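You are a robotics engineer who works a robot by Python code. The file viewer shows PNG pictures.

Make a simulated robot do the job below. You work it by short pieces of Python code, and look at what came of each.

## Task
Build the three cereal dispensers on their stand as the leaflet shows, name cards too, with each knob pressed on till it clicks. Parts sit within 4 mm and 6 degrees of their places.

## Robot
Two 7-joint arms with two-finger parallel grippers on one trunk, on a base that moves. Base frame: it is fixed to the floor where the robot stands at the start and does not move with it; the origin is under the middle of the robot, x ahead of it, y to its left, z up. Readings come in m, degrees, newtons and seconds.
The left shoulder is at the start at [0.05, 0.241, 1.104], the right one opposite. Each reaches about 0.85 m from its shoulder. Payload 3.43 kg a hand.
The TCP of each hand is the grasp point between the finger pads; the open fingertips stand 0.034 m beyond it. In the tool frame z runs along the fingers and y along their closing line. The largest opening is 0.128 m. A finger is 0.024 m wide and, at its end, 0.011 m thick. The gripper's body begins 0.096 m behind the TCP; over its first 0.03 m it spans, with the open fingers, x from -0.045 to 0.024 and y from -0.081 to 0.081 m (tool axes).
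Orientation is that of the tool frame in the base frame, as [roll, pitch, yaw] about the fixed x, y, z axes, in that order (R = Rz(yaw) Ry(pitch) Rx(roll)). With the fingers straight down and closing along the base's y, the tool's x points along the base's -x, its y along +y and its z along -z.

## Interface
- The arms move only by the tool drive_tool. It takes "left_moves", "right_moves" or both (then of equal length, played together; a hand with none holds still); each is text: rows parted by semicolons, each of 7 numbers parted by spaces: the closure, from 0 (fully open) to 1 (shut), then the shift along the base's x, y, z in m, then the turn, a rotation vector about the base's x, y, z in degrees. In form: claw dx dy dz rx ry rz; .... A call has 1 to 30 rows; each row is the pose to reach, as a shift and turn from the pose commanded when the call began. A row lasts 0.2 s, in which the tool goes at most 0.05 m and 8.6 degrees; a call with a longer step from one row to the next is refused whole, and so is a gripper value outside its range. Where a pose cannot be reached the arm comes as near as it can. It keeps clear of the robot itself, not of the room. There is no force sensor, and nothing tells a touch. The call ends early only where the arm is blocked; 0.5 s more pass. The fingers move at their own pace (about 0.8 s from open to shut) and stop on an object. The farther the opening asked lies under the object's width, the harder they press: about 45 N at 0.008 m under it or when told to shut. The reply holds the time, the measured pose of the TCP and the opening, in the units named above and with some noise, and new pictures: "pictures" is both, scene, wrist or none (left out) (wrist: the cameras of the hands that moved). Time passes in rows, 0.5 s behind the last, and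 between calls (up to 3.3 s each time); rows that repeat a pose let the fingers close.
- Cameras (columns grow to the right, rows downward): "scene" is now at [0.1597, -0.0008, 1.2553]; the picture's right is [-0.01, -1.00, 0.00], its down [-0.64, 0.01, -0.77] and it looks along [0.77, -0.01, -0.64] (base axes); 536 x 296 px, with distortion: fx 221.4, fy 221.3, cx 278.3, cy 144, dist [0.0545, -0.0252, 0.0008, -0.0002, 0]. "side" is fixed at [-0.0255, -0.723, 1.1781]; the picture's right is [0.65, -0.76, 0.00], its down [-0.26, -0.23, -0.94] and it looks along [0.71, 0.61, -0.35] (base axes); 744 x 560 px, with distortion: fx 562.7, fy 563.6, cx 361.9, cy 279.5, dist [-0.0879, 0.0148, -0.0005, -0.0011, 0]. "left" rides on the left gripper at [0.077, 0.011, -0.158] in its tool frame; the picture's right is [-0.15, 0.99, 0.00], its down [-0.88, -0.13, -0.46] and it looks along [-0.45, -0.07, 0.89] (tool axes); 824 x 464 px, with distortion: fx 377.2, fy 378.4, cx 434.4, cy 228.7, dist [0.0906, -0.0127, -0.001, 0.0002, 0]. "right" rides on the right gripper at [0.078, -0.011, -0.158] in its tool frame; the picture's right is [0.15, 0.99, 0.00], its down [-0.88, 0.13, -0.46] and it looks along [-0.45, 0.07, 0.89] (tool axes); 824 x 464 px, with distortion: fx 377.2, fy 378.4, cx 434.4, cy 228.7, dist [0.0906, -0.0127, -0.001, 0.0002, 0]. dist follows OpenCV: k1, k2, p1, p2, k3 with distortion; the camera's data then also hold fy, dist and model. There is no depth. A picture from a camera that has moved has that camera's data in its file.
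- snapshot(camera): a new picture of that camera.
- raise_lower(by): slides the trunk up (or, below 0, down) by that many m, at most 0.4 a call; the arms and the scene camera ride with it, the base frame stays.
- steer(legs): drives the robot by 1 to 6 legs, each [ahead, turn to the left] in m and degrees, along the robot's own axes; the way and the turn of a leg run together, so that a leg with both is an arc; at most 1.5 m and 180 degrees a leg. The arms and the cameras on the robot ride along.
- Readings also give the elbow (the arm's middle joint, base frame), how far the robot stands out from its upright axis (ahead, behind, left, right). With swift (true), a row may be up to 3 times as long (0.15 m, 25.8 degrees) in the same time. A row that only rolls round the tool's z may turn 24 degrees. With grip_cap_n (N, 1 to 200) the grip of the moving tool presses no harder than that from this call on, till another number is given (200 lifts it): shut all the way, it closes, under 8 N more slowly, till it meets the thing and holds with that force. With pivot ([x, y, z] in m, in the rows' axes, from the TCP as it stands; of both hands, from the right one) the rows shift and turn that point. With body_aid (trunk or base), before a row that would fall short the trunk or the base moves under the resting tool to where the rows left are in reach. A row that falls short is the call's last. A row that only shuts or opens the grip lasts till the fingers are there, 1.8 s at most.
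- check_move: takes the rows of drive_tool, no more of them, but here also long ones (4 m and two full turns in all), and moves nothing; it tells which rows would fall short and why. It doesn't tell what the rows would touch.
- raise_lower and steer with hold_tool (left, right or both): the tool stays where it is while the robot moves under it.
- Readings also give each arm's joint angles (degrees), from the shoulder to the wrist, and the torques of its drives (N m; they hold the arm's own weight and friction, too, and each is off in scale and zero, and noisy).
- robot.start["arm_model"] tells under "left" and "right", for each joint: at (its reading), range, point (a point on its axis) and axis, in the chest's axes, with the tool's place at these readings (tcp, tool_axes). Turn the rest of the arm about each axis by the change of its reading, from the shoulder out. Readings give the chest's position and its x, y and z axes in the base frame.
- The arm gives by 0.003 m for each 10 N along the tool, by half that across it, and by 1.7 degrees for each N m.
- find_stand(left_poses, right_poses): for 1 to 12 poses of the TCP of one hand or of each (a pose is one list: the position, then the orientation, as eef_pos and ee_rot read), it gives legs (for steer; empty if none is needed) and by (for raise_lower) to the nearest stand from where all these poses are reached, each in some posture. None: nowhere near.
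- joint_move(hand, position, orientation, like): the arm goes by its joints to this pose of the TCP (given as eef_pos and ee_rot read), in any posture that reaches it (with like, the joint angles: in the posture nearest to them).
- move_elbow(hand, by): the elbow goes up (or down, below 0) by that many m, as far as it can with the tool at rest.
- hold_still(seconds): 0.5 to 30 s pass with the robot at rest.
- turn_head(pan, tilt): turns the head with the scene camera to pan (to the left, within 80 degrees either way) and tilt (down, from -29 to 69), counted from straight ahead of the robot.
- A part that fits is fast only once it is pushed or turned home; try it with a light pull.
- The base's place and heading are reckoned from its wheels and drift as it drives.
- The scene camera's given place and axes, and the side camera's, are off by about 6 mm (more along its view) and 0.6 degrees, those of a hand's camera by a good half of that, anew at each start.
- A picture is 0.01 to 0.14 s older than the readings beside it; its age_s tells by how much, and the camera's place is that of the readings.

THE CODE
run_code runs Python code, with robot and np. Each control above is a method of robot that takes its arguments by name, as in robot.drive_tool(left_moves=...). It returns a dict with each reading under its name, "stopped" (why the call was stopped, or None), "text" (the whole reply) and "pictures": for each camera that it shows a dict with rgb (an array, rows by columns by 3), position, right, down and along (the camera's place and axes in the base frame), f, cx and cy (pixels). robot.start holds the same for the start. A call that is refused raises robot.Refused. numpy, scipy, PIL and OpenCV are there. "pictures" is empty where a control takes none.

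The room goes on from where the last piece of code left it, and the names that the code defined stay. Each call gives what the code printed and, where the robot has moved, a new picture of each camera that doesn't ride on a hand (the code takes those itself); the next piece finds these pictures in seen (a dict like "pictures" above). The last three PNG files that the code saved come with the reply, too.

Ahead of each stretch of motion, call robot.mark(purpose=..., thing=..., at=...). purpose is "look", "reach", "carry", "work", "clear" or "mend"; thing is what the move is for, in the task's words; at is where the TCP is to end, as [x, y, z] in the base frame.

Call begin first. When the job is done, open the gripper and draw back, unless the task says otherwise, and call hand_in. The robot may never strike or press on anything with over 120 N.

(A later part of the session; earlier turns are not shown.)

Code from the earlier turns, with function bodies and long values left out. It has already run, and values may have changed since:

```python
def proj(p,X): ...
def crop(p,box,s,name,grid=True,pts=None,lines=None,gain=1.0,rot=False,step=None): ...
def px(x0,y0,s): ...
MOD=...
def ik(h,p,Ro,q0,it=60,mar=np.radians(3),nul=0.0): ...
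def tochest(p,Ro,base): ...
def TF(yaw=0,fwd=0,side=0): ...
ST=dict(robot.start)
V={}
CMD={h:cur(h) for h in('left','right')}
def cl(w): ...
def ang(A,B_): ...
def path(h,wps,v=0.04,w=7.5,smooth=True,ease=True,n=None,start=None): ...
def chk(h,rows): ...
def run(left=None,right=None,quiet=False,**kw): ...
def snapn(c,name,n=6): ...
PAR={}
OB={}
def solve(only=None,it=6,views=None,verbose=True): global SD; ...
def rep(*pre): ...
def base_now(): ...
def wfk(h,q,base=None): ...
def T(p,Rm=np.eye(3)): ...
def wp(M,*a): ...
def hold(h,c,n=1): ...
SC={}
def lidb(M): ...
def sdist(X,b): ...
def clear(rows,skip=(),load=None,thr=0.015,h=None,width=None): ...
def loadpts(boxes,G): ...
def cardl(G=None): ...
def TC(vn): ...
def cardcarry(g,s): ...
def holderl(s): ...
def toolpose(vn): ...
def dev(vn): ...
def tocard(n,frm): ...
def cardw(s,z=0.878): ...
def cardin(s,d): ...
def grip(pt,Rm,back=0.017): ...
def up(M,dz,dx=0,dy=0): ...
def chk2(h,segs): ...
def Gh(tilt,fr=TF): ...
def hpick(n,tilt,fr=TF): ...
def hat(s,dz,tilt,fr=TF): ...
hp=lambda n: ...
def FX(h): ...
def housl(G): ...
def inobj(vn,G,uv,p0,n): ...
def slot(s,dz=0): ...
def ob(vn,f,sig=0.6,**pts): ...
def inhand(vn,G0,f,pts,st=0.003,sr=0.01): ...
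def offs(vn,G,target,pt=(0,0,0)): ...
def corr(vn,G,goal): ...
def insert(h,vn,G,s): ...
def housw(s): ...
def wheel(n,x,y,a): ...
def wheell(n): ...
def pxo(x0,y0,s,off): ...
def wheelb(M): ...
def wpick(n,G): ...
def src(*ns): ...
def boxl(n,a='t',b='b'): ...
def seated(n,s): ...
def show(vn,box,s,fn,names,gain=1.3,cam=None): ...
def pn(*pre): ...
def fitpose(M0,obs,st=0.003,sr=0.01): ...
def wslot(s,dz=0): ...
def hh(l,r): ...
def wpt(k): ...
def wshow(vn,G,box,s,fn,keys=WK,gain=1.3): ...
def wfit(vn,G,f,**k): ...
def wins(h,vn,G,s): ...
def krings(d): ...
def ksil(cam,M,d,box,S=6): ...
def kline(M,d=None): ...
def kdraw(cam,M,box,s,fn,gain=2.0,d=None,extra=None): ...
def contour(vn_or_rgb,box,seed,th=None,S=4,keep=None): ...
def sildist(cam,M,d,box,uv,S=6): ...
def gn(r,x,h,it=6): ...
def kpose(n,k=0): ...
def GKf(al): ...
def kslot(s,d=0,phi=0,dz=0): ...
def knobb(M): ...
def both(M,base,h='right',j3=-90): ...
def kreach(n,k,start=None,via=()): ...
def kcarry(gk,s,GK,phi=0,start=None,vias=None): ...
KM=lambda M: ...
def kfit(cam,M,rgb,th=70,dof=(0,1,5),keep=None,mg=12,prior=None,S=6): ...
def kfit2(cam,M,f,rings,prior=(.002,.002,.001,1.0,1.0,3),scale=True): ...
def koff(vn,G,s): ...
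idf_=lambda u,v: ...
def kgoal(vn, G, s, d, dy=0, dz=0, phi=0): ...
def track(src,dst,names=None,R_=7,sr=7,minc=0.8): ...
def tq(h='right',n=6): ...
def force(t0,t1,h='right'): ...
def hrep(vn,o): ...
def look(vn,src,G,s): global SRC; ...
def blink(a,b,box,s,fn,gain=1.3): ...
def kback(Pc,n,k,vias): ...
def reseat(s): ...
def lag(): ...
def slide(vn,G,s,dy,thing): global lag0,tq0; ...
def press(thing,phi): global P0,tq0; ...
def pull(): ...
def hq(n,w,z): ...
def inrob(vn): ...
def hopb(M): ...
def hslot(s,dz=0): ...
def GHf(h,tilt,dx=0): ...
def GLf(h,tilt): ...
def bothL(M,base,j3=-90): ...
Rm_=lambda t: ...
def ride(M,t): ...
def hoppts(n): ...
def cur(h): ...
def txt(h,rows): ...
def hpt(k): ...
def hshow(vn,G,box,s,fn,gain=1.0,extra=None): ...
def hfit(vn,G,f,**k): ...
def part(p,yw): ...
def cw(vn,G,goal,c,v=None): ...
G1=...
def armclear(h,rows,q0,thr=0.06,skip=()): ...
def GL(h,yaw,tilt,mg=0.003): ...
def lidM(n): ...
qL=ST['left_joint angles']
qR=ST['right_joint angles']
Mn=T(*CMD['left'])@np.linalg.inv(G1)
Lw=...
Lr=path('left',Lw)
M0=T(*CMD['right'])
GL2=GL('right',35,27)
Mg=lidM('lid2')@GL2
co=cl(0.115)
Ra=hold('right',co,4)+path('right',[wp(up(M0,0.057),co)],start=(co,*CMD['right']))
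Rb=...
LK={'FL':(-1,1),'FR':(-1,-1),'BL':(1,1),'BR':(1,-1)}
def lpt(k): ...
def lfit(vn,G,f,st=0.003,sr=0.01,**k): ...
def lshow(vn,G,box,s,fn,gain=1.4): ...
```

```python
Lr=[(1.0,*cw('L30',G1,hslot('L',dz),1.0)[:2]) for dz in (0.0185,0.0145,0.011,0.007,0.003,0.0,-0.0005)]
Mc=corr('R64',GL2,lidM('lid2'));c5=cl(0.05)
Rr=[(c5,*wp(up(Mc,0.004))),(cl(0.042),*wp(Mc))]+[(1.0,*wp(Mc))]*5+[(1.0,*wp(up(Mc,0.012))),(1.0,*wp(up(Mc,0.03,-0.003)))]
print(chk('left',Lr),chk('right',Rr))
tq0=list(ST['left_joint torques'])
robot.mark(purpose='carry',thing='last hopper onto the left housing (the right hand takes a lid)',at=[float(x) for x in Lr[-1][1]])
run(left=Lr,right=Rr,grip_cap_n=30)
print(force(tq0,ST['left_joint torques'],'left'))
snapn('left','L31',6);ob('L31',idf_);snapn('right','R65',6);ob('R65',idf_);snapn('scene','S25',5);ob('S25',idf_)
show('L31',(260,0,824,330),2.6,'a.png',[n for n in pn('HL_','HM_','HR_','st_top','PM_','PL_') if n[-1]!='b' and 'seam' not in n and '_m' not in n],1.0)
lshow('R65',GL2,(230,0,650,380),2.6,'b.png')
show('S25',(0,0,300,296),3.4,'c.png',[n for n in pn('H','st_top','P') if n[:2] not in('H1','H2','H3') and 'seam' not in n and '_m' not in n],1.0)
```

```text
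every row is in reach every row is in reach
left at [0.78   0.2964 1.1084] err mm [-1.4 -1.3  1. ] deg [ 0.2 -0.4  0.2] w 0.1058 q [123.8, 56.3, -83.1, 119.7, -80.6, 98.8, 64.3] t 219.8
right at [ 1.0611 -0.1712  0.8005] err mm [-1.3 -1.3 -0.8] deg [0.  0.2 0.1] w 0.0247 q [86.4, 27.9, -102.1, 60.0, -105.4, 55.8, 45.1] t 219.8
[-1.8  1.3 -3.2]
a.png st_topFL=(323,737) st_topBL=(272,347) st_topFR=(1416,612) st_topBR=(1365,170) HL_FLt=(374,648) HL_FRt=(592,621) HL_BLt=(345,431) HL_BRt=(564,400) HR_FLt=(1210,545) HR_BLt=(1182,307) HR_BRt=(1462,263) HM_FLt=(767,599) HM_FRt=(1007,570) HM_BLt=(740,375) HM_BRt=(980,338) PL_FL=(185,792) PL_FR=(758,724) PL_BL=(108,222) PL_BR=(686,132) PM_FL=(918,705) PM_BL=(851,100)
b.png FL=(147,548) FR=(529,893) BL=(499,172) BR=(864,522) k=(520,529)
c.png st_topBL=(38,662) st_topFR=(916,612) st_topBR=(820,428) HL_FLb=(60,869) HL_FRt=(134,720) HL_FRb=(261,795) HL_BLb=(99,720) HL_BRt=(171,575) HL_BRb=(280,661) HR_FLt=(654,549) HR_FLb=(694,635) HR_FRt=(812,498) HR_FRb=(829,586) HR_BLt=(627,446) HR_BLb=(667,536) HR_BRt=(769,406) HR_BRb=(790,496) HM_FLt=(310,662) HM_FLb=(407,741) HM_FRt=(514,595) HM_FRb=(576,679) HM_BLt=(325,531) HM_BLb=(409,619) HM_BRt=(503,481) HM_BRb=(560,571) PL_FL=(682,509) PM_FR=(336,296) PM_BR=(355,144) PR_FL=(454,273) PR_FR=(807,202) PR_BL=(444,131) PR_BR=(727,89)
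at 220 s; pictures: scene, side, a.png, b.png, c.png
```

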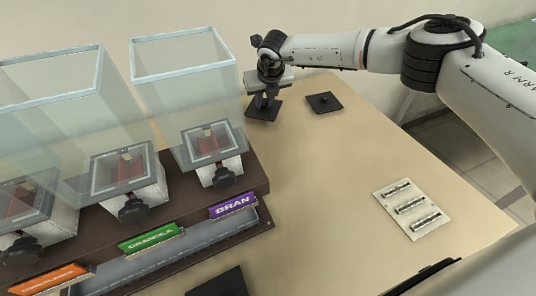

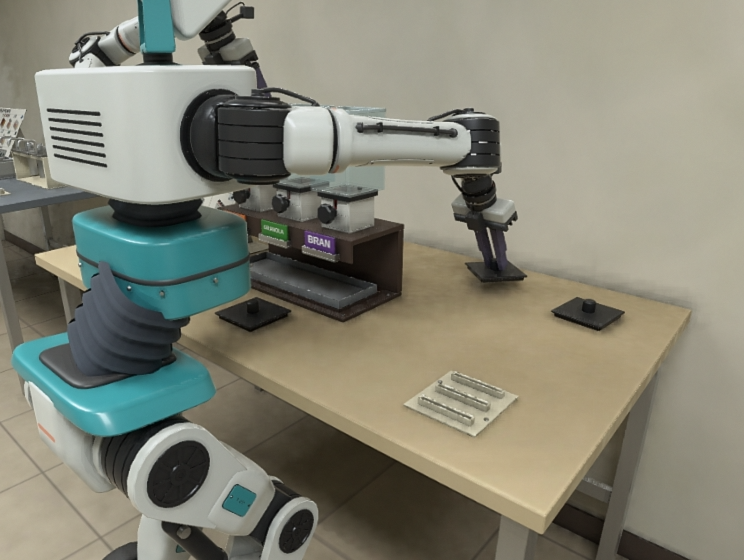

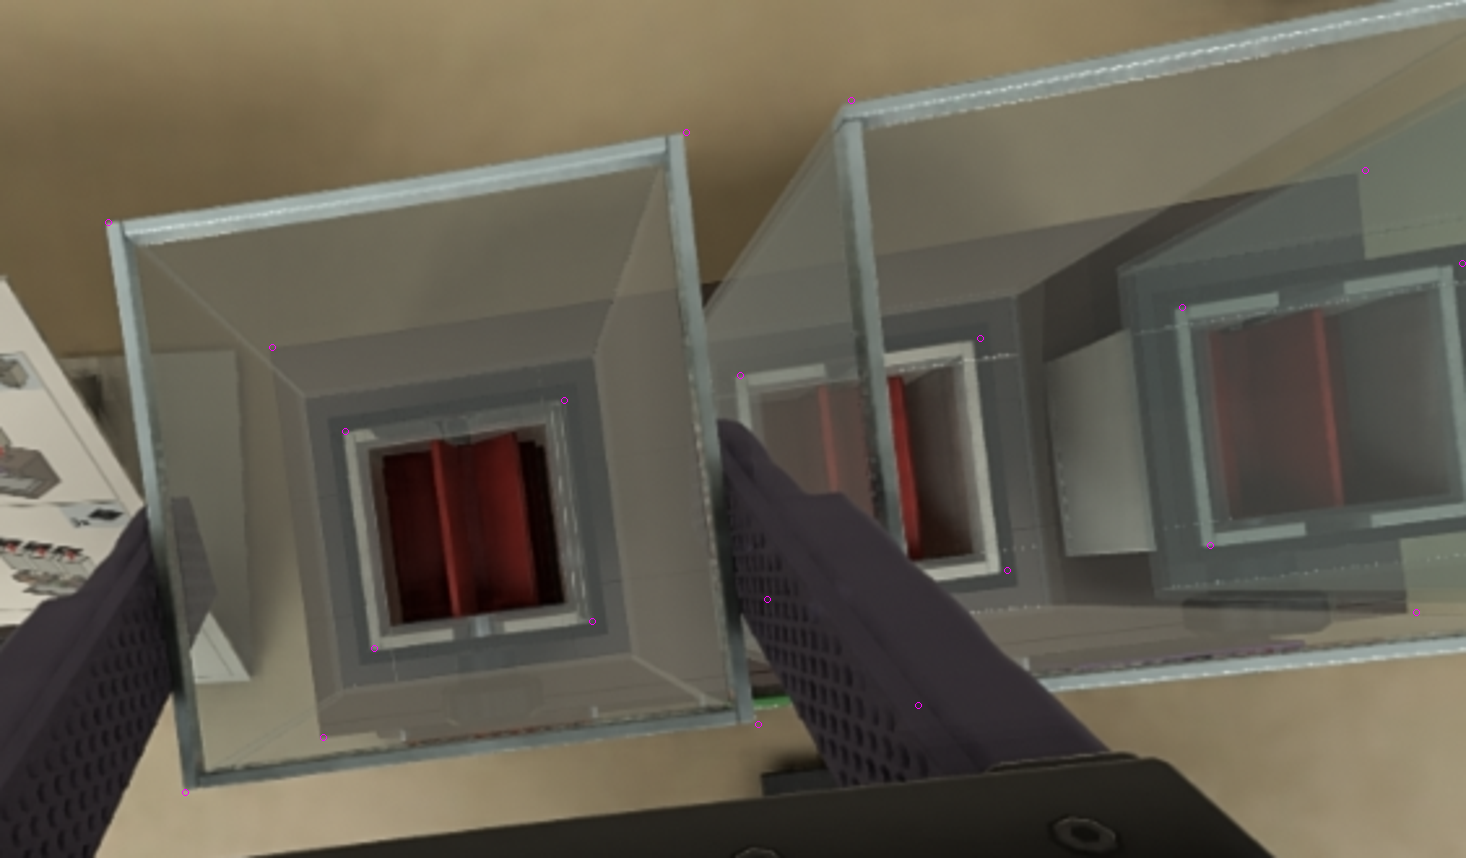

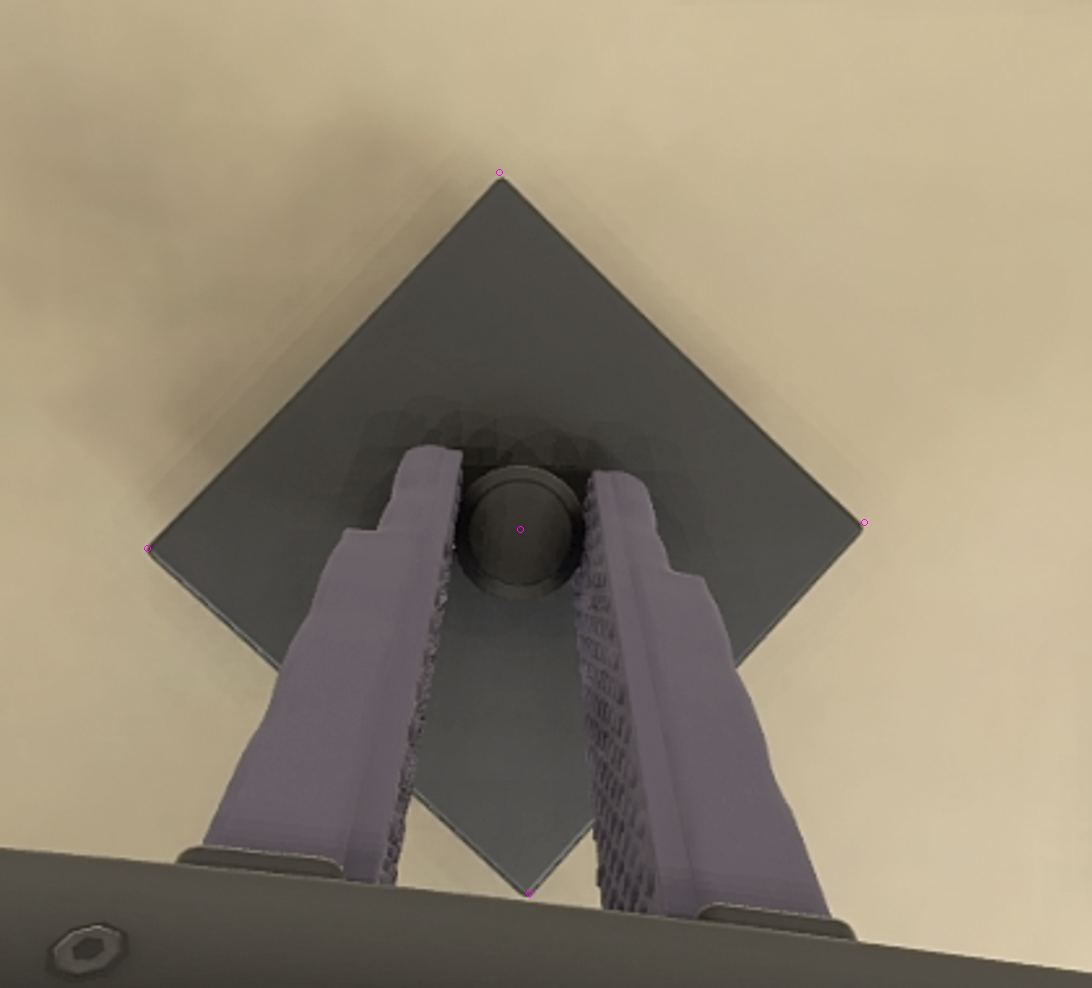

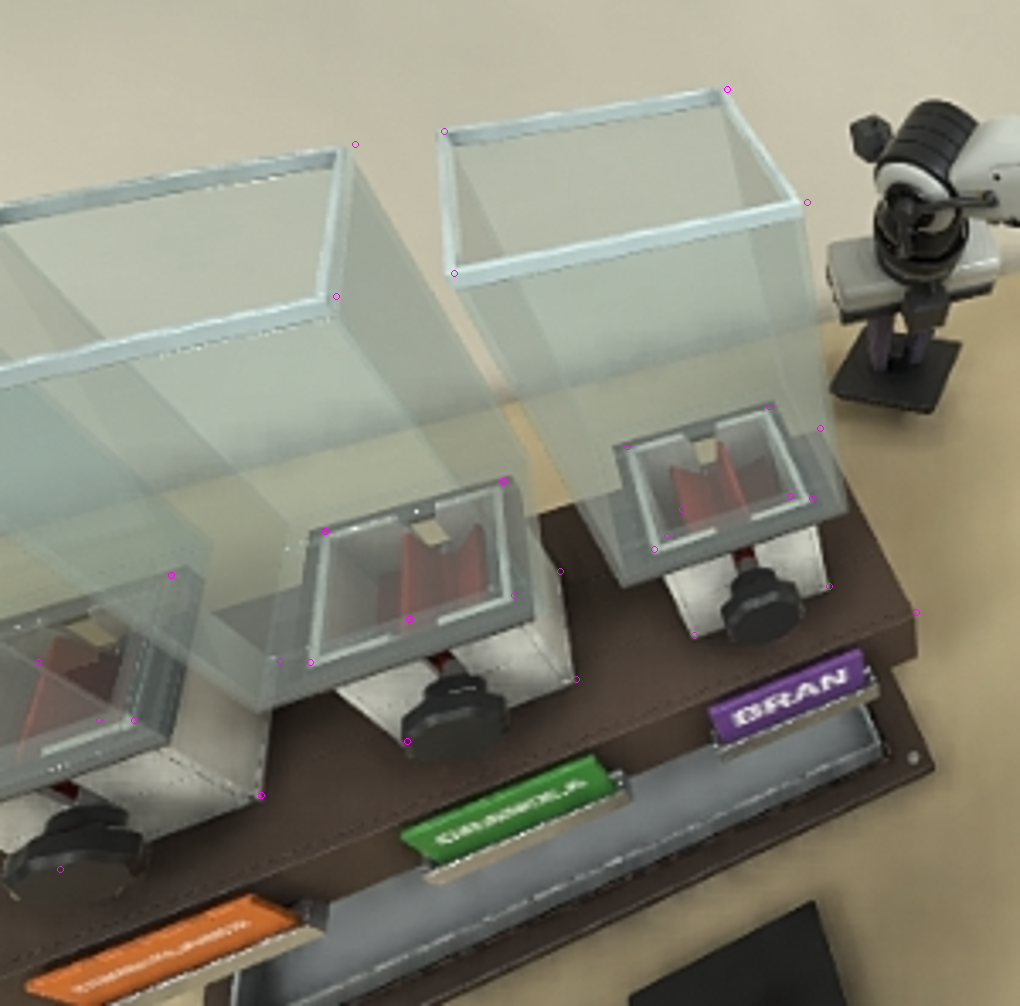

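```python
ob('L31',px(260,0,2.6),0.6,HL_BLt=(344,432),HL_FLt=(372,648),HM_BLt=(736,377),HM_BRt=(975,341),HM_FRt=(1001,571),HR_BLt=(1175,309),HR_FLt=(1202,546),HR_BRt=(1452,266),st_topBR=(1358,173),st_topFR=(1407,612),st_topBL=(272,348),st_topFL=(321,737),PM_BL=(843,107,1.5),PL_FL=(184,787),PL_FR=(752,720),PL_BL=(107,224),PL_BR=(683,134))
solve(only=['L31','PL'],views=['L31']);rep('L31','PL');dev('L31');offs('L31',G1,hslot('L'))
GL2m=lfit('R65',GL2,px(230,0,2.6),FL=(146,549),FR=(528,895),BL=(501,176),BR=(865,526))
SC['hop1']=hopb(hslot('L'));SC.pop('lid2')
print(ST['chest position'],base_now())
def lslot(s,dz=0,yaw=0): return part([PAR[f'P{s}.x'],PAR[f'P{s}.y'],PAR[f'P{s}.z']+0.003+dz],np.degrees(PAR[f'P{s}.a'])+yaw)
qL=np.radians(ST['left_joint angles']);base=base_now();lim=MOD['left']['lim']
def mq(h,M,q0):
    q,e=ik(h,*tochest(M[:3,3],M[:3,:3],base),q0,nul=0.03,it=150);return q,e,np.degrees(np.minimum(q-lim[:,0],lim[:,1]-q)).min()
for yaw in(-90,-60,-45,-20,0):
  for tilt in(0,10,20):
    G=GL('left',yaw,tilt);qa,ea,ma=mq('left',lidM('lid1b')@G,qL);qb,eb,mb=mq('left',lslot('L',0.03)@G,qL)
    print(yaw,tilt,'pick',np.degrees(qa).round(),'%.3f %.0f'%(ea,ma),'place',np.degrees(qb).round(),'%.3f %.0f'%(eb,mb))
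```

```text
L31 rms 0.42 []
L31 .t0=0.03(0.44) .r0=-0.07(0.05) .t1=-0.66(0.37) .r1=0.03(0.07) .t2=1.60(0.32) .r2=0.02(0.05)
PL .x=800.80(0.28) .y=296.61(0.27) .a=0.27(0.12) .z=1110.50(0.36)
true - commanded mm [-1.4 -1.3  1.2] deg [ 0.08 -0.26  0.26]
L31 part point in target frame mm [ 0.3 -0.4  0.9] deg [ 0.01 -0.02  0.16]
in hand: shift mm [-0.3 -0.2 -0. ] deg [-0.18  0.12 -0.24] max px 0.35
[0.3617, 0.0626, 1.1015] (0.3617, 0.0626, 0.8, 1.1015)
-90 0 pick [  87.   16. -109.  129. -105.   77.   26.] 0.000 15 place [ 138.   35. -106.   77.  -54.  111.  -48.] 0.000 4
-90 10 pick [  83.   27. -108.  135. -113.   71.   22.] 0.000 9 place [133.  41. -97.  77. -54. 111. -46.] 0.000 4
-90 20 pick [  77.   39. -106.  139. -120.   63.   15.] 0.000 5 place [124.  46. -85.  77. -54. 111. -45.] 0.000 4
-60 0 pick [  87.   16. -109.  129. -105.   76.   56.] 0.000 15 place [ 138.   35. -106.   77.  -54.  111.  -18.] 0.000 4
-60 10 pick [  85.   23. -111.  138. -119.   74.   60.] 0.000 6 place [131.  44. -90.  82. -59. 110. -13.] 0.000 5
-60 20 pick [ 103.   17. -131.  141. -134.   51.   79.] 0.015 3 place [124.  51. -80.  88. -61. 106. -11.] 0.000 9
-45 0 pick [  88.   16. -110.  129. -105.   76.   71.] 0.000 15 place [ 138.   35. -106.   77.  -54.  111.   -3.] 0.000 4
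-45 10 pick [  86.   20. -112.  138. -120.   76.   78.] 0.000 6 place [131.  44. -89.  85. -61. 110.   3.] 0.000 5
-45 20 pick [ 109.    4. -134.  141. -135.   52.  107.] 0.018 3 place [126.  51. -81.  93. -64. 105.   6.] 0.000 10
-20 0 pick [  88.   16. -110.  129. -105.   76.   96.] 0.000 15 place [ 138.   35. -106.   77.  -54.  111.   22.] 0.000 4
-20 10 pick [  88.   14. -113.  137. -119.   79.  108.] 0.000 7 place [132.  43. -91.  87. -63. 110.  29.] 0.000 5
-20 20 pick [ 101.    0. -126.  141. -129.   71.  130.] 0.008 3 place [130.  50. -83.  97. -69. 105.  33.] 0.000 10
0 0 pick [  88.   16. -110.  129. -105.   76.  116.] 0.000 15 place [ 138.   35. -106.   77.  -54.  111.   42.] 0.000 4
0 10 pick [  89.   11. -113.  135. -116.   81.  129.] 0.000 9 place [134.  41. -93.  88. -64. 110.  50.] 0.000 5
0 20 pick [  88.    3. -117.  139. -125.   89.  142.] 0.000 5 place [133.  47. -87.  99. -71. 107.  55.] 0.000 8
at 220 s; pictures: none, as the robot has not moved
```

```python
print(ST['trunk travel left (down, up)'],{k:v for k,v in ST.items() if 'stands out' in k})
def armd(h,q,base):
    P=wfk(h,np.degrees(q),base)[2];X=np.vstack([np.linspace(P[1],P[3],12),np.linspace(P[3],P[5],12)])
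    return P,min(min(sdist(X,b) for b in SC[n]) for n in('hop1','hop2','hop3','stand','knob1','knob2','knob3','leaflet'))
b0=base_now()
for name,base in [('here',b0),('back.08',(b0[0]-.08,*b0[1:])),('back.12',(b0[0]-.12,*b0[1:])),('up.15',(*b0[:3],b0[3]+.15)),('up.25',(*b0[:3],b0[3]+.25))]:
  for h,yaw,tilt,s in [('left',-45,0,'L'),('left',-45,10,'L'),('left',-30,15,'L'),('right',60,0,'R'),('right',60,10,'R')]:
    if h=='right' and name!='here': continue
    G=GL(h,yaw,tilt);q0=np.radians(ST[h+'_joint angles'])
    qa,ea,ma=mq(h,lidM('lid1b')@G,q0);qb,eb,mb=mq(h,lslot(s,0.03)@G,q0);P,d=armd(h,qa,base)
    print(name,h,yaw,tilt,'pick',np.degrees(qa).round(),'%.3f %.0f'%(ea,ma),'elbow',P[3].round(2),'axis dist %.3f'%d,'| place',np.degrees(qb).round(),'%.3f %.0f'%(eb,mb))
base=b0
for s in 'LM':
    M=lslot(s,0.03)@GL2m;rows=path('right',[wp(T([0.93,-0.12,1.19],M[:3,:3]),1.0),wp(M,1.0)]);print(s,chk('right',rows));armclear('right',rows,ST['right_joint angles'])
```

```text
[-0.268, 0.133] {'stands out': [0.726, 0.28, 0.55, 0.436]}
here left -45 0 pick [  88.   16. -110.  129. -105.   76.   71.] 0.000 15 elbow [0.71 0.38 1.08] axis dist 0.045 | place [ 138.   35. -106.   77.  -54.  111.   -3.] 0.000 4
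here left -45 10 pick [  86.   20. -112.  138. -120.   76.   78.] 0.000 6 elbow [0.7  0.4  1.07] axis dist 0.061 | place [131.  44. -89.  85. -61. 110.   3.] 0.000 5
here left -30 15 pick [  89.   15. -117.  141. -127.   77.  103.] 0.001 3 elbow [0.71 0.37 1.09] axis dist 0.043 | place [129.  47. -85.  91. -65. 108.  21.] 0.000 7
here right 60 0 pick [  86.    2. -106.  117. -101.   78.   57.] 0.000 25 elbow [ 0.72 -0.16  1.07] axis dist 0.079 | place [131.  10. -93.  64. -54. 110.   1.] 0.000 5
here right 60 10 pick [  85.    7. -108.  126. -114.   74.   64.] 0.000 18 elbow [ 0.72 -0.19  1.07] axis dist 0.102 | place [128.  18. -85.  75. -58. 103.   6.] 0.000 12
back.08 left -45 0 pick [  87.   20. -107.  116. -100.   76.   54.] 0.000 28 elbow [0.63 0.39 1.08] axis dist 0.125 | place [ 132.   22. -111.   51.  -57.  112.  -18.] 0.000 3
back.08 left -45 10 pick [  86.   25. -108.  126. -113.   71.   60.] 0.000 18 elbow [0.61 0.42 1.08] axis dist 0.143 | place [126.  33. -90.  63. -68. 110.  -9.] 0.000 5
back.08 left -30 15 pick [  86.   24. -110.  130. -122.   74.   83.] 0.000 14 elbow [0.62 0.42 1.08] axis dist 0.145 | place [125.  38. -87.  72. -71. 106.   9.] 0.000 9
back.12 left -45 0 pick [  87.   20. -105.  109.  -98.   76.   46.] 0.000 35 elbow [0.59 0.39 1.08] axis dist 0.143 | place [ 130.    9. -129.   28.  -45.  112.  -32.] 0.000 3
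back.12 left -45 10 pick [  86.   26. -106.  119. -110.   70.   52.] 0.000 25 elbow [0.57 0.43 1.08] axis dist 0.171 | place [123.  25. -91.  48. -72. 111. -18.] 0.000 4
back.12 left -30 15 pick [  86.   26. -108.  124. -119.   71.   74.] 0.000 20 elbow [0.57 0.43 1.08] axis dist 0.181 | place [123.  31. -88.  59. -74. 105.   2.] 0.000 10
up.15 left -45 0 pick [  67.   15. -120.  112. -126.   69.   66.] 0.000 27 elbow [0.68 0.37 1.12] axis dist 0.068 | place [115.  47. -92.  99. -71. 103.   9.] 0.000 12
up.15 left -45 10 pick [  64.   20. -121.  119. -144.   68.   72.] 0.000 20 elbow [0.67 0.4  1.11] axis dist 0.092 | place [113.  55. -88. 107. -73.  96.   9.] 0.000 19
up.15 left -30 15 pick [  62.   19. -124.  121. -153.   73.   93.] 0.000 11 elbow [0.66 0.39 1.1 ] axis dist 0.095 | place [113.  58. -87. 113. -76.  92.  26.] 0.000 23
up.25 left -45 0 pick [  55.   12. -122.   94. -134.   60.   60.] 0.000 25 elbow [0.65 0.35 1.17] axis dist 0.107 | place [104.  50. -95. 106. -80.  92.  11.] 0.000 23
up.25 left -45 10 pick [  52.   18. -123.  100. -152.   58.   68.] 0.000 12 elbow [0.64 0.39 1.16] axis dist 0.122 | place [102.  59. -92. 114. -83.  85.  10.] 0.000 30
up.25 left -30 15 pick [  52.   16. -127.  102. -161.   61.   92.] 0.000 3 elbow [0.64 0.38 1.15] axis dist 0.122 | place [102.  62. -92. 120. -88.  81.  28.] 0.000 24
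L right hand would fall short: row 25, 26 (row 25: the arm would meet the robot's body; short by 0.019 m and 0.0 degrees; no clear posture reaches the last pose from here; it does with the tool turned by [22.0, 16.0, 14.0] degrees about the base axes; with body_aid the robot looks for a place from which the rows are in reach)
arm: clear end q [135. -20. -90.  49. -64.  83.  39.]
M every row is in reach
arm: clear end q [132.   6. -86.  81. -68.  84.  45.]
at 220 s; pictures: scene, side
```

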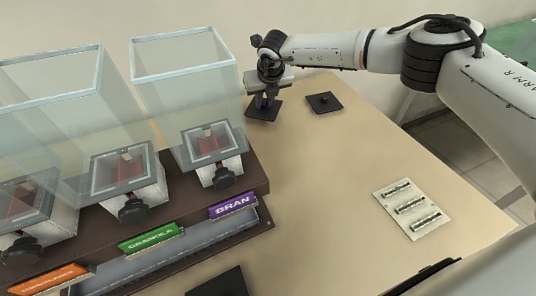

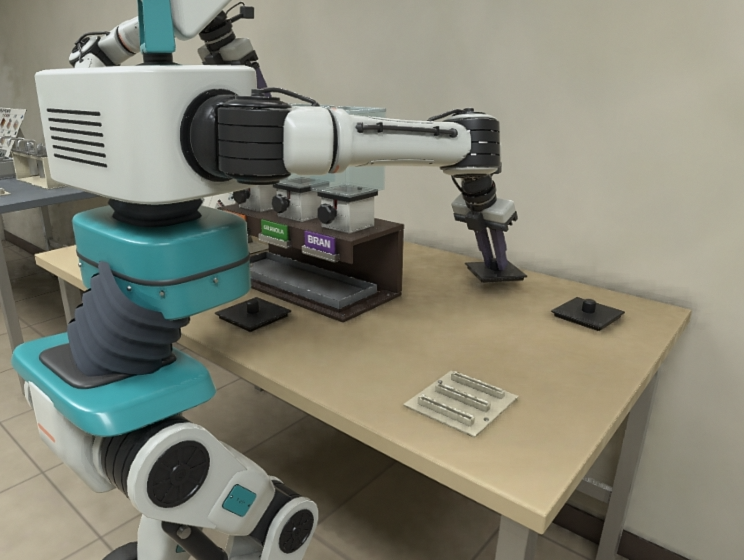

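```python
snapn('side','D18',6);crop(V['D18'],(455,245,635,340),7,'a.png',grid=False,gain=1.6)
qL=ST['left_joint angles'];qR=ST['right_joint angles']
M0=T(*CMD['left']);co=cl(0.115)
M0c=up(M0,0,0,0.0006)
La=hold('left',co,2)+path('left',[wp(up(M0c,0.057),co)],start=(co,*CMD['left']))
Lb=path('left',[wp(T([0.735,0.40,1.165],TF(-25,22)@FX('left')[:3,:3]),cl(0.06))],start=La[-1])
print(chk('left',La+Lb),len(La),len(Lb));clear(La[1:]+Lb,thr=0.03);armclear('left',La+Lb,qL)
Mn=T(*CMD['right'])@np.linalg.inv(GL2m);print(Mn[:3,3].round(3))
Rw=[wp(part([1.035,-0.15,0.93],-32)@GL2m,1.0),wp(part([0.975,-0.07,1.10],-20)@GL2m,1.0),wp(part([0.90,0.04,1.16],-8)@GL2m,1.0),wp(up(lslot('M',0.042),0,0.02,-0.025)@GL2m,1.0,0.035),wp(lslot('M',0.021)@GL2m,1.0,0.02)]
Rr=path('right',Rw)
print(chk('right',Rr),len(Rr));clear(Rr,load=loadpts(lidb(np.eye(4)),GL2m),width=0.024,thr=0.04);armclear('right',Rr,qR,thr=0.08);hh(La+Lb,Rr)
for r_ in Rr: print((T(r_[1],r_[2])@np.linalg.inv(GL2m))[:3,3].round(3),end=' ')
```

```text
every row is in reach 4 5
clear: fing-hop2 7.8@0.0, fing-hop1 3.6@1.0
arm: clear end q [134.  71. -84. 106. -66. 108.  18.]
[ 1.074 -0.172  0.763]
every row is in reach 20
clear: load-hop3 29.6@11.5, load-hop2 12.1@19.0, fing-hop2 26.2@19.0, load-hop1 30.0@19.0
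arm: clear end q [131.   7. -86.  82. -70.  83.  46.]
hand-hand min mm 152 at row 19
[ 1.07  -0.171  0.784] [ 1.062 -0.168  0.822] [ 1.053 -0.163  0.86 ] [ 1.044 -0.157  0.896] [ 1.034 -0.15   0.932] [ 1.024 -0.14   0.969] [ 1.014 -0.126  1.006] [ 1.002 -0.11   1.042] [ 0.99  -0.091  1.074] [ 0.976 -0.071  1.099] [ 0.958 -0.046  1.121] [ 0.938 -0.015  1.142] [0.916 0.017 1.156] [0.895 0.046 1.16 ] [0.872 0.076 1.159] [0.848 0.105 1.158] [0.828 0.129 1.157] [0.814 0.146 1.153] [0.804 0.159 1.141] [0.801 0.163 1.135]
at 220 s; pictures: scene, side, D18.png, a.png
```

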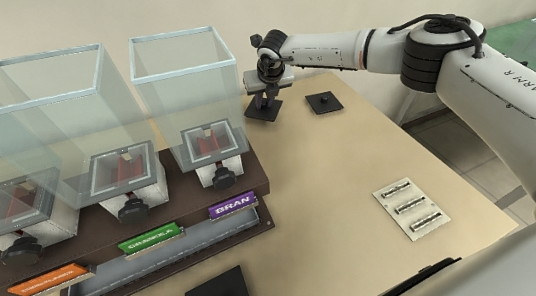

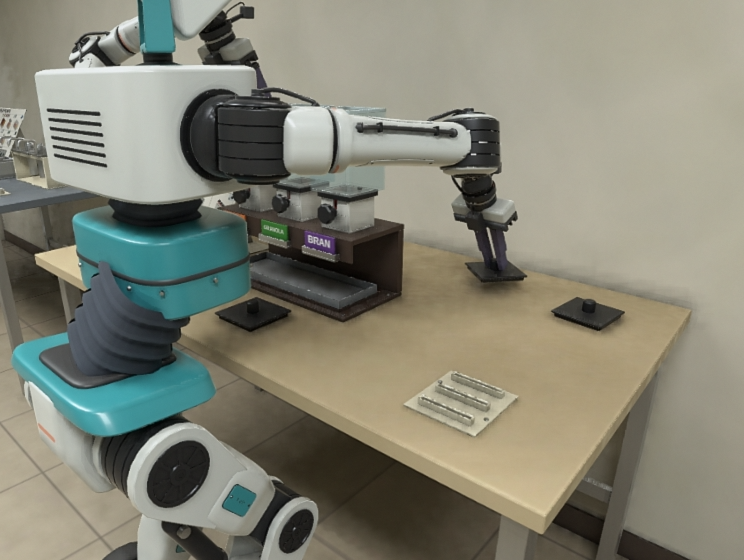

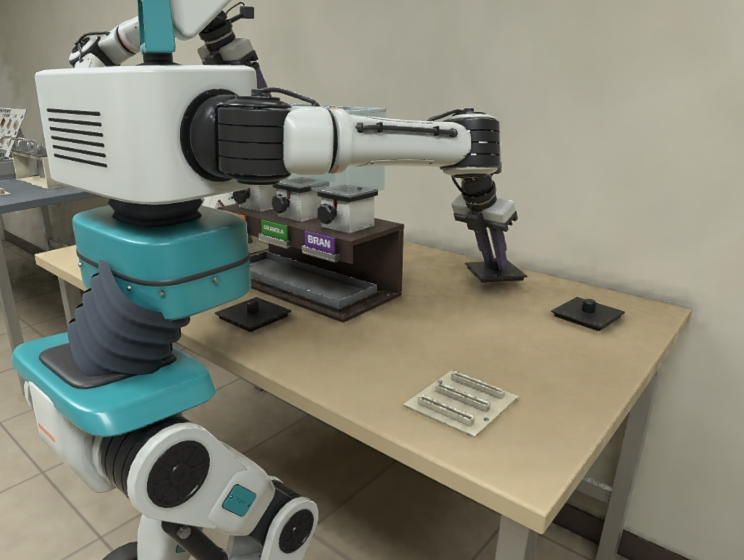

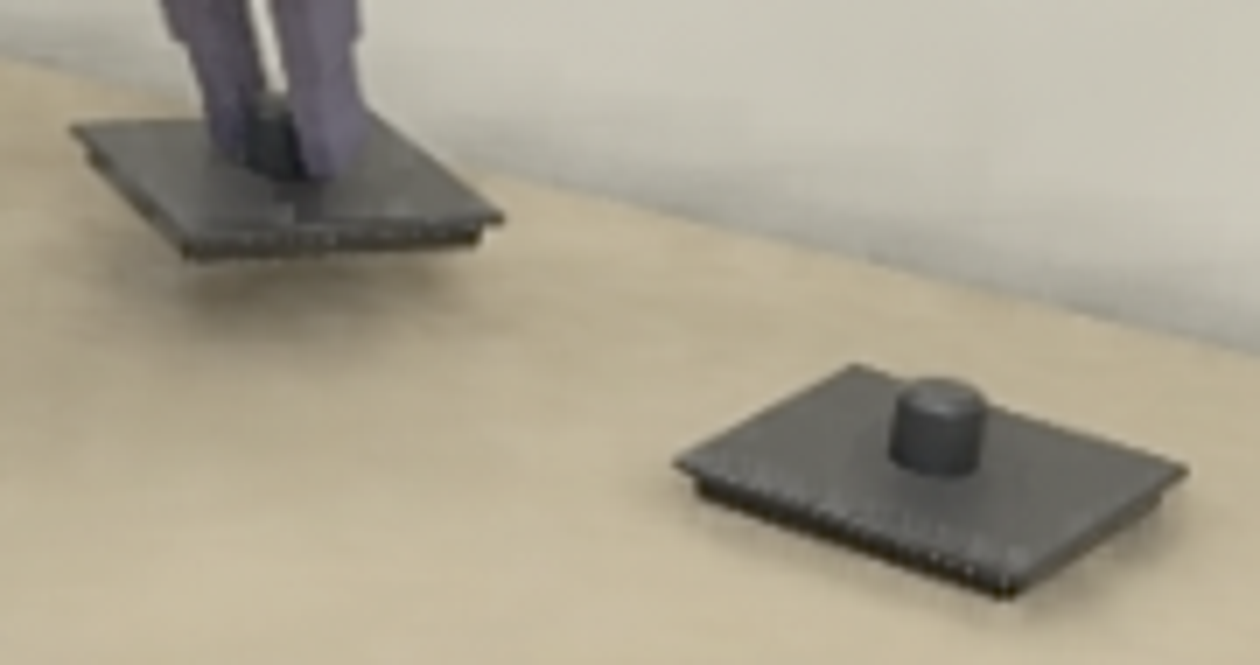

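```python
La=hold('left',co,4)+path('left',[wp(up(M0c,0.057),co)],start=(co,*CMD['left']))
robot.mark(purpose='carry',thing='lid to the middle hopper (the left hand lets go of the left hopper)',at=[float(x) for x in Rr[-1][1]])
run(left=La+Lb,right=Rr)
snapn('left','L32',6);ob('L32',idf_);snapn('right','R66',6);ob('R66',idf_);snapn('scene','S26',6);ob('S26',idf_)
NM=lambda *p:[n for n in pn(*p) if n[-1]!='b' and 'seam' not in n and '_m' not in n and n[:2] not in('H1','H2','H3')]
show('L32',(0,0,824,464),1.8,'a.png',NM('H','st_top','P'),1.0)
show('R66',(0,0,824,464),1.8,'b.png',NM('H','st_top','P'),1.0)
show('S26',(0,0,260,140),5.5,'c.png',NM('P'),1.0)
```

```text
left at [0.7345 0.3995 1.1658] err mm [-0.5 -0.5  0.8] deg [ 0.1  0.1 -0. ] w 0.0597 q [127.6, 71.0, -76.4, 107.0, -66.9, 110.6, 19.5] t 224.3
right at [0.7905 0.1565 1.171 ] err mm [-0.6 -0.3 -2.3] deg [-0.2  0.1  0.2] w 0.0247 q [125.4, 6.0, -79.1, 82.5, -76.0, 88.8, 47.7] t 224.3
a.png st_topFL=(841,356) st_topBL=(707,145) HL_FLt=(866,266) HL_FRt=(983,187) HL_BLt=(793,149) HL_BRt=(911,65) HM_FLt=(1080,121) HM_FRt=(1217,29) PL_FL=(885,274) PL_FR=(1174,81) PM_FL=(1260,24)
b.png st_topFL=(434,258) st_topBL=(610,74) st_topFR=(905,684) st_topBR=(1065,504) HL_FLt=(476,225) HL_FRt=(583,322) HL_BLt=(571,125) HL_BRt=(675,224) HR_FLt=(836,554) HR_FRt=(932,643) HR_BLt=(923,457) HR_BRt=(1019,546) HM_FLt=(662,394) HM_FRt=(760,484) HM_BLt=(752,297) HM_BRt=(849,387) PL_FL=(198,83) PL_FR=(477,327) PL_BR=(698,92) PM_FL=(541,384) PM_FR=(775,598) PM_BL=(760,154) PM_BR=(984,370) PR_FL=(839,656) PR_BL=(1045,426) PR_BR=(1274,637)
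c.png PM_FR=(548,484) PM_BR=(578,239) PR_FL=(738,447) PR_FR=(1306,332) PR_BL=(721,218) PR_BR=(1177,148)
at 224 s; pictures: scene, side, a.png, b.png, c.png
```

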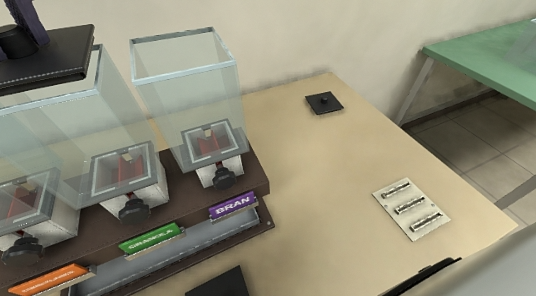

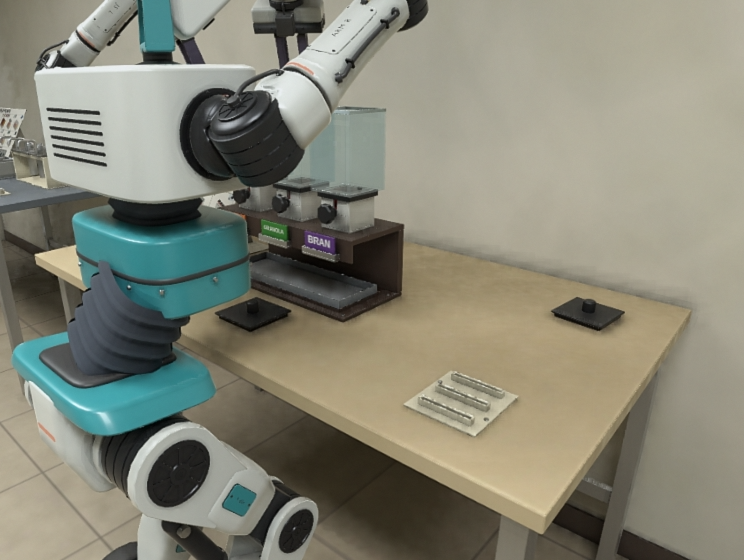

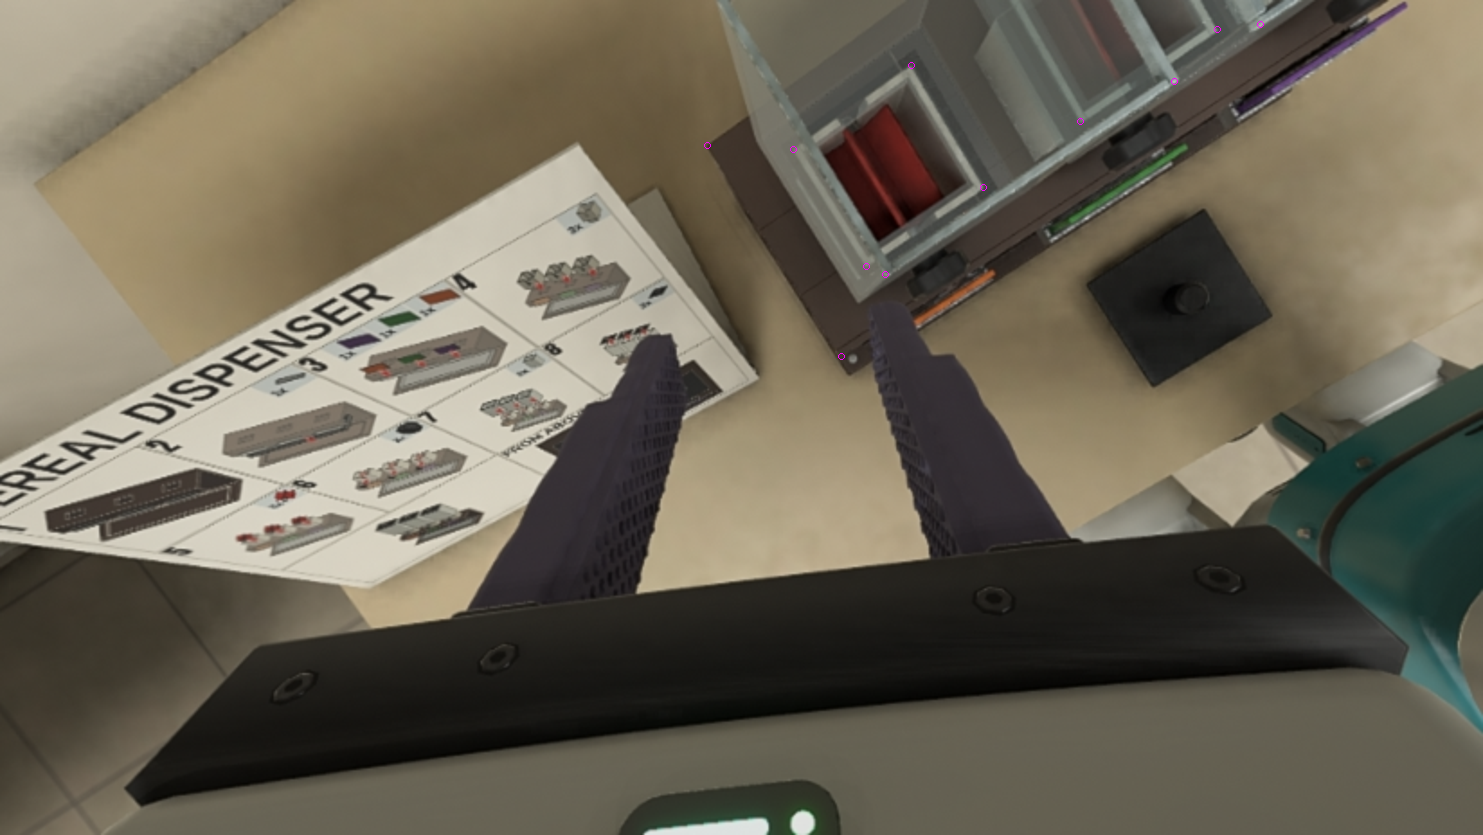

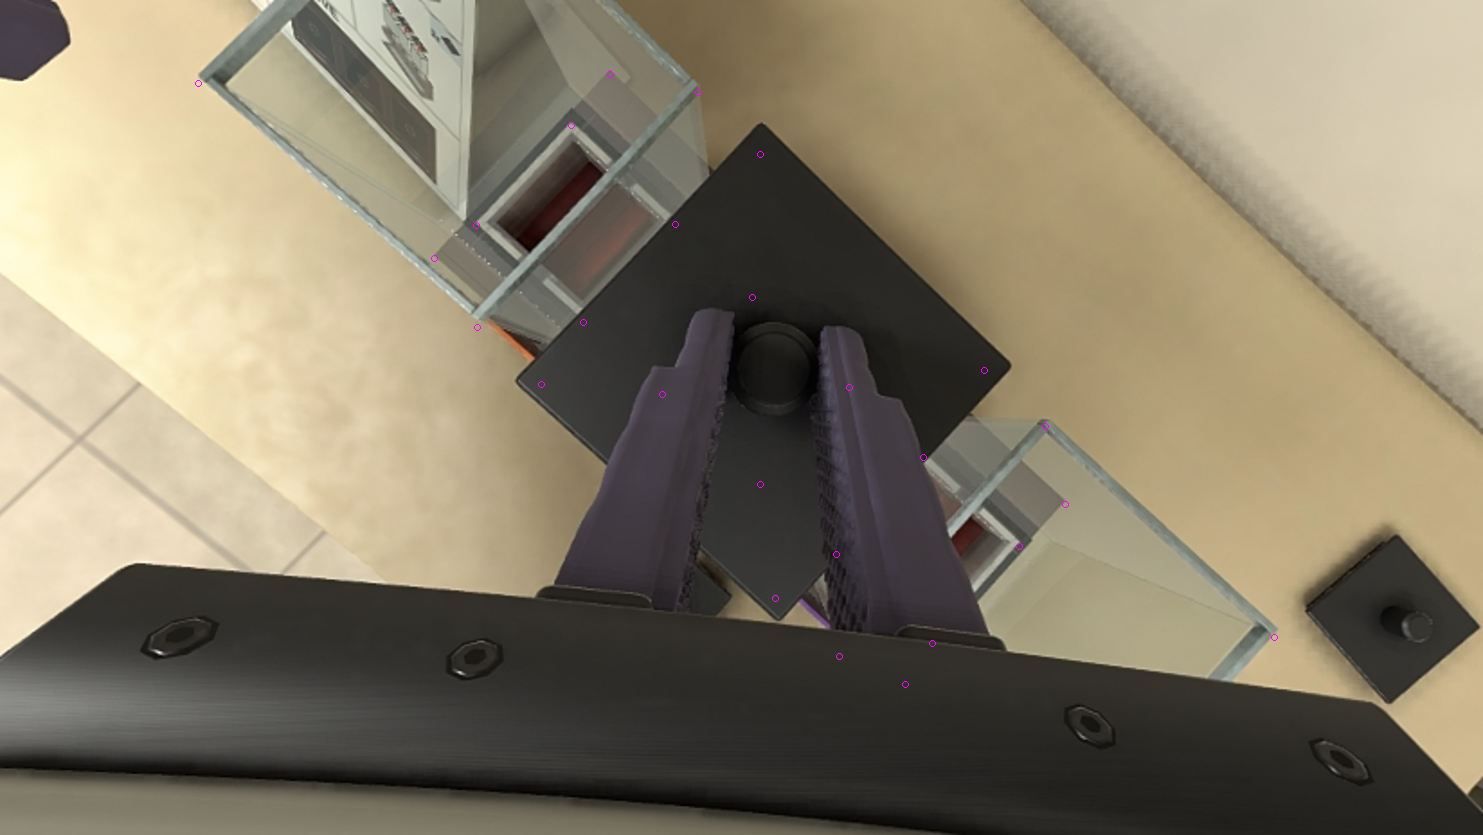

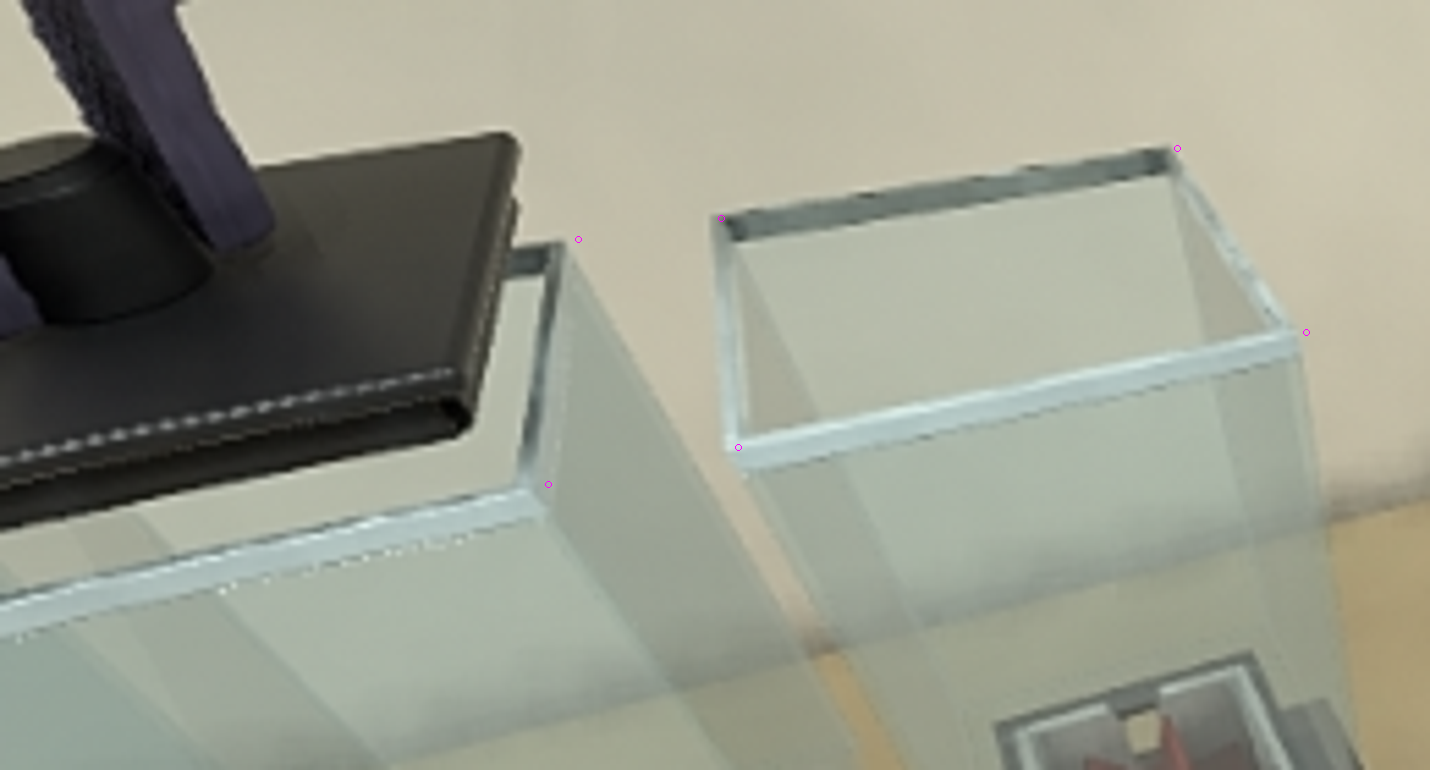

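```python
show('R66',(90,0,440,230),4,'a.png',NM('HL','st_top','PL'),1.0)
show('R66',(490,200,824,400),4,'b.png',NM('HR','st_top','PR','lid3'),1.0)
show('R63',(0,0,600,350),2.4,'c.png',NM('PM','PR'),1.0)
lshow('R66',GL2m,(230,0,650,380),2.6,'d.png')
```

```text
a.png st_topFL=(605,574) st_topBL=(996,164) HL_FLt=(697,501) HL_FRt=(935,716) HL_BLt=(909,279) HL_BRt=(1140,498) PL_FL=(81,185) PL_FR=(701,726) PL_BR=(1192,206)
b.png st_topFR=(51,721) st_topBR=(406,321) lid3_FL=(944,565) lid3_FR=(1126,772) lid3_BL=(1147,395) lid3_BR=(1329,600) lid3k=(1193,601) HR_FRt=(112,630) HR_BLt=(92,216) HR_BRt=(305,413) PR_BL=(362,148) PR_BR=(872,615)
c.png PM_FR=(551,746) PM_BR=(598,140) PR_FL=(719,761) PR_FR=(1270,821) PR_BL=(775,171) PR_BR=(1367,264)
d.png FL=(146,549) FR=(527,895) BL=(501,175) BR=(864,525) k=(520,531)
at 224 s; pictures: b.png, c.png, d.png
```

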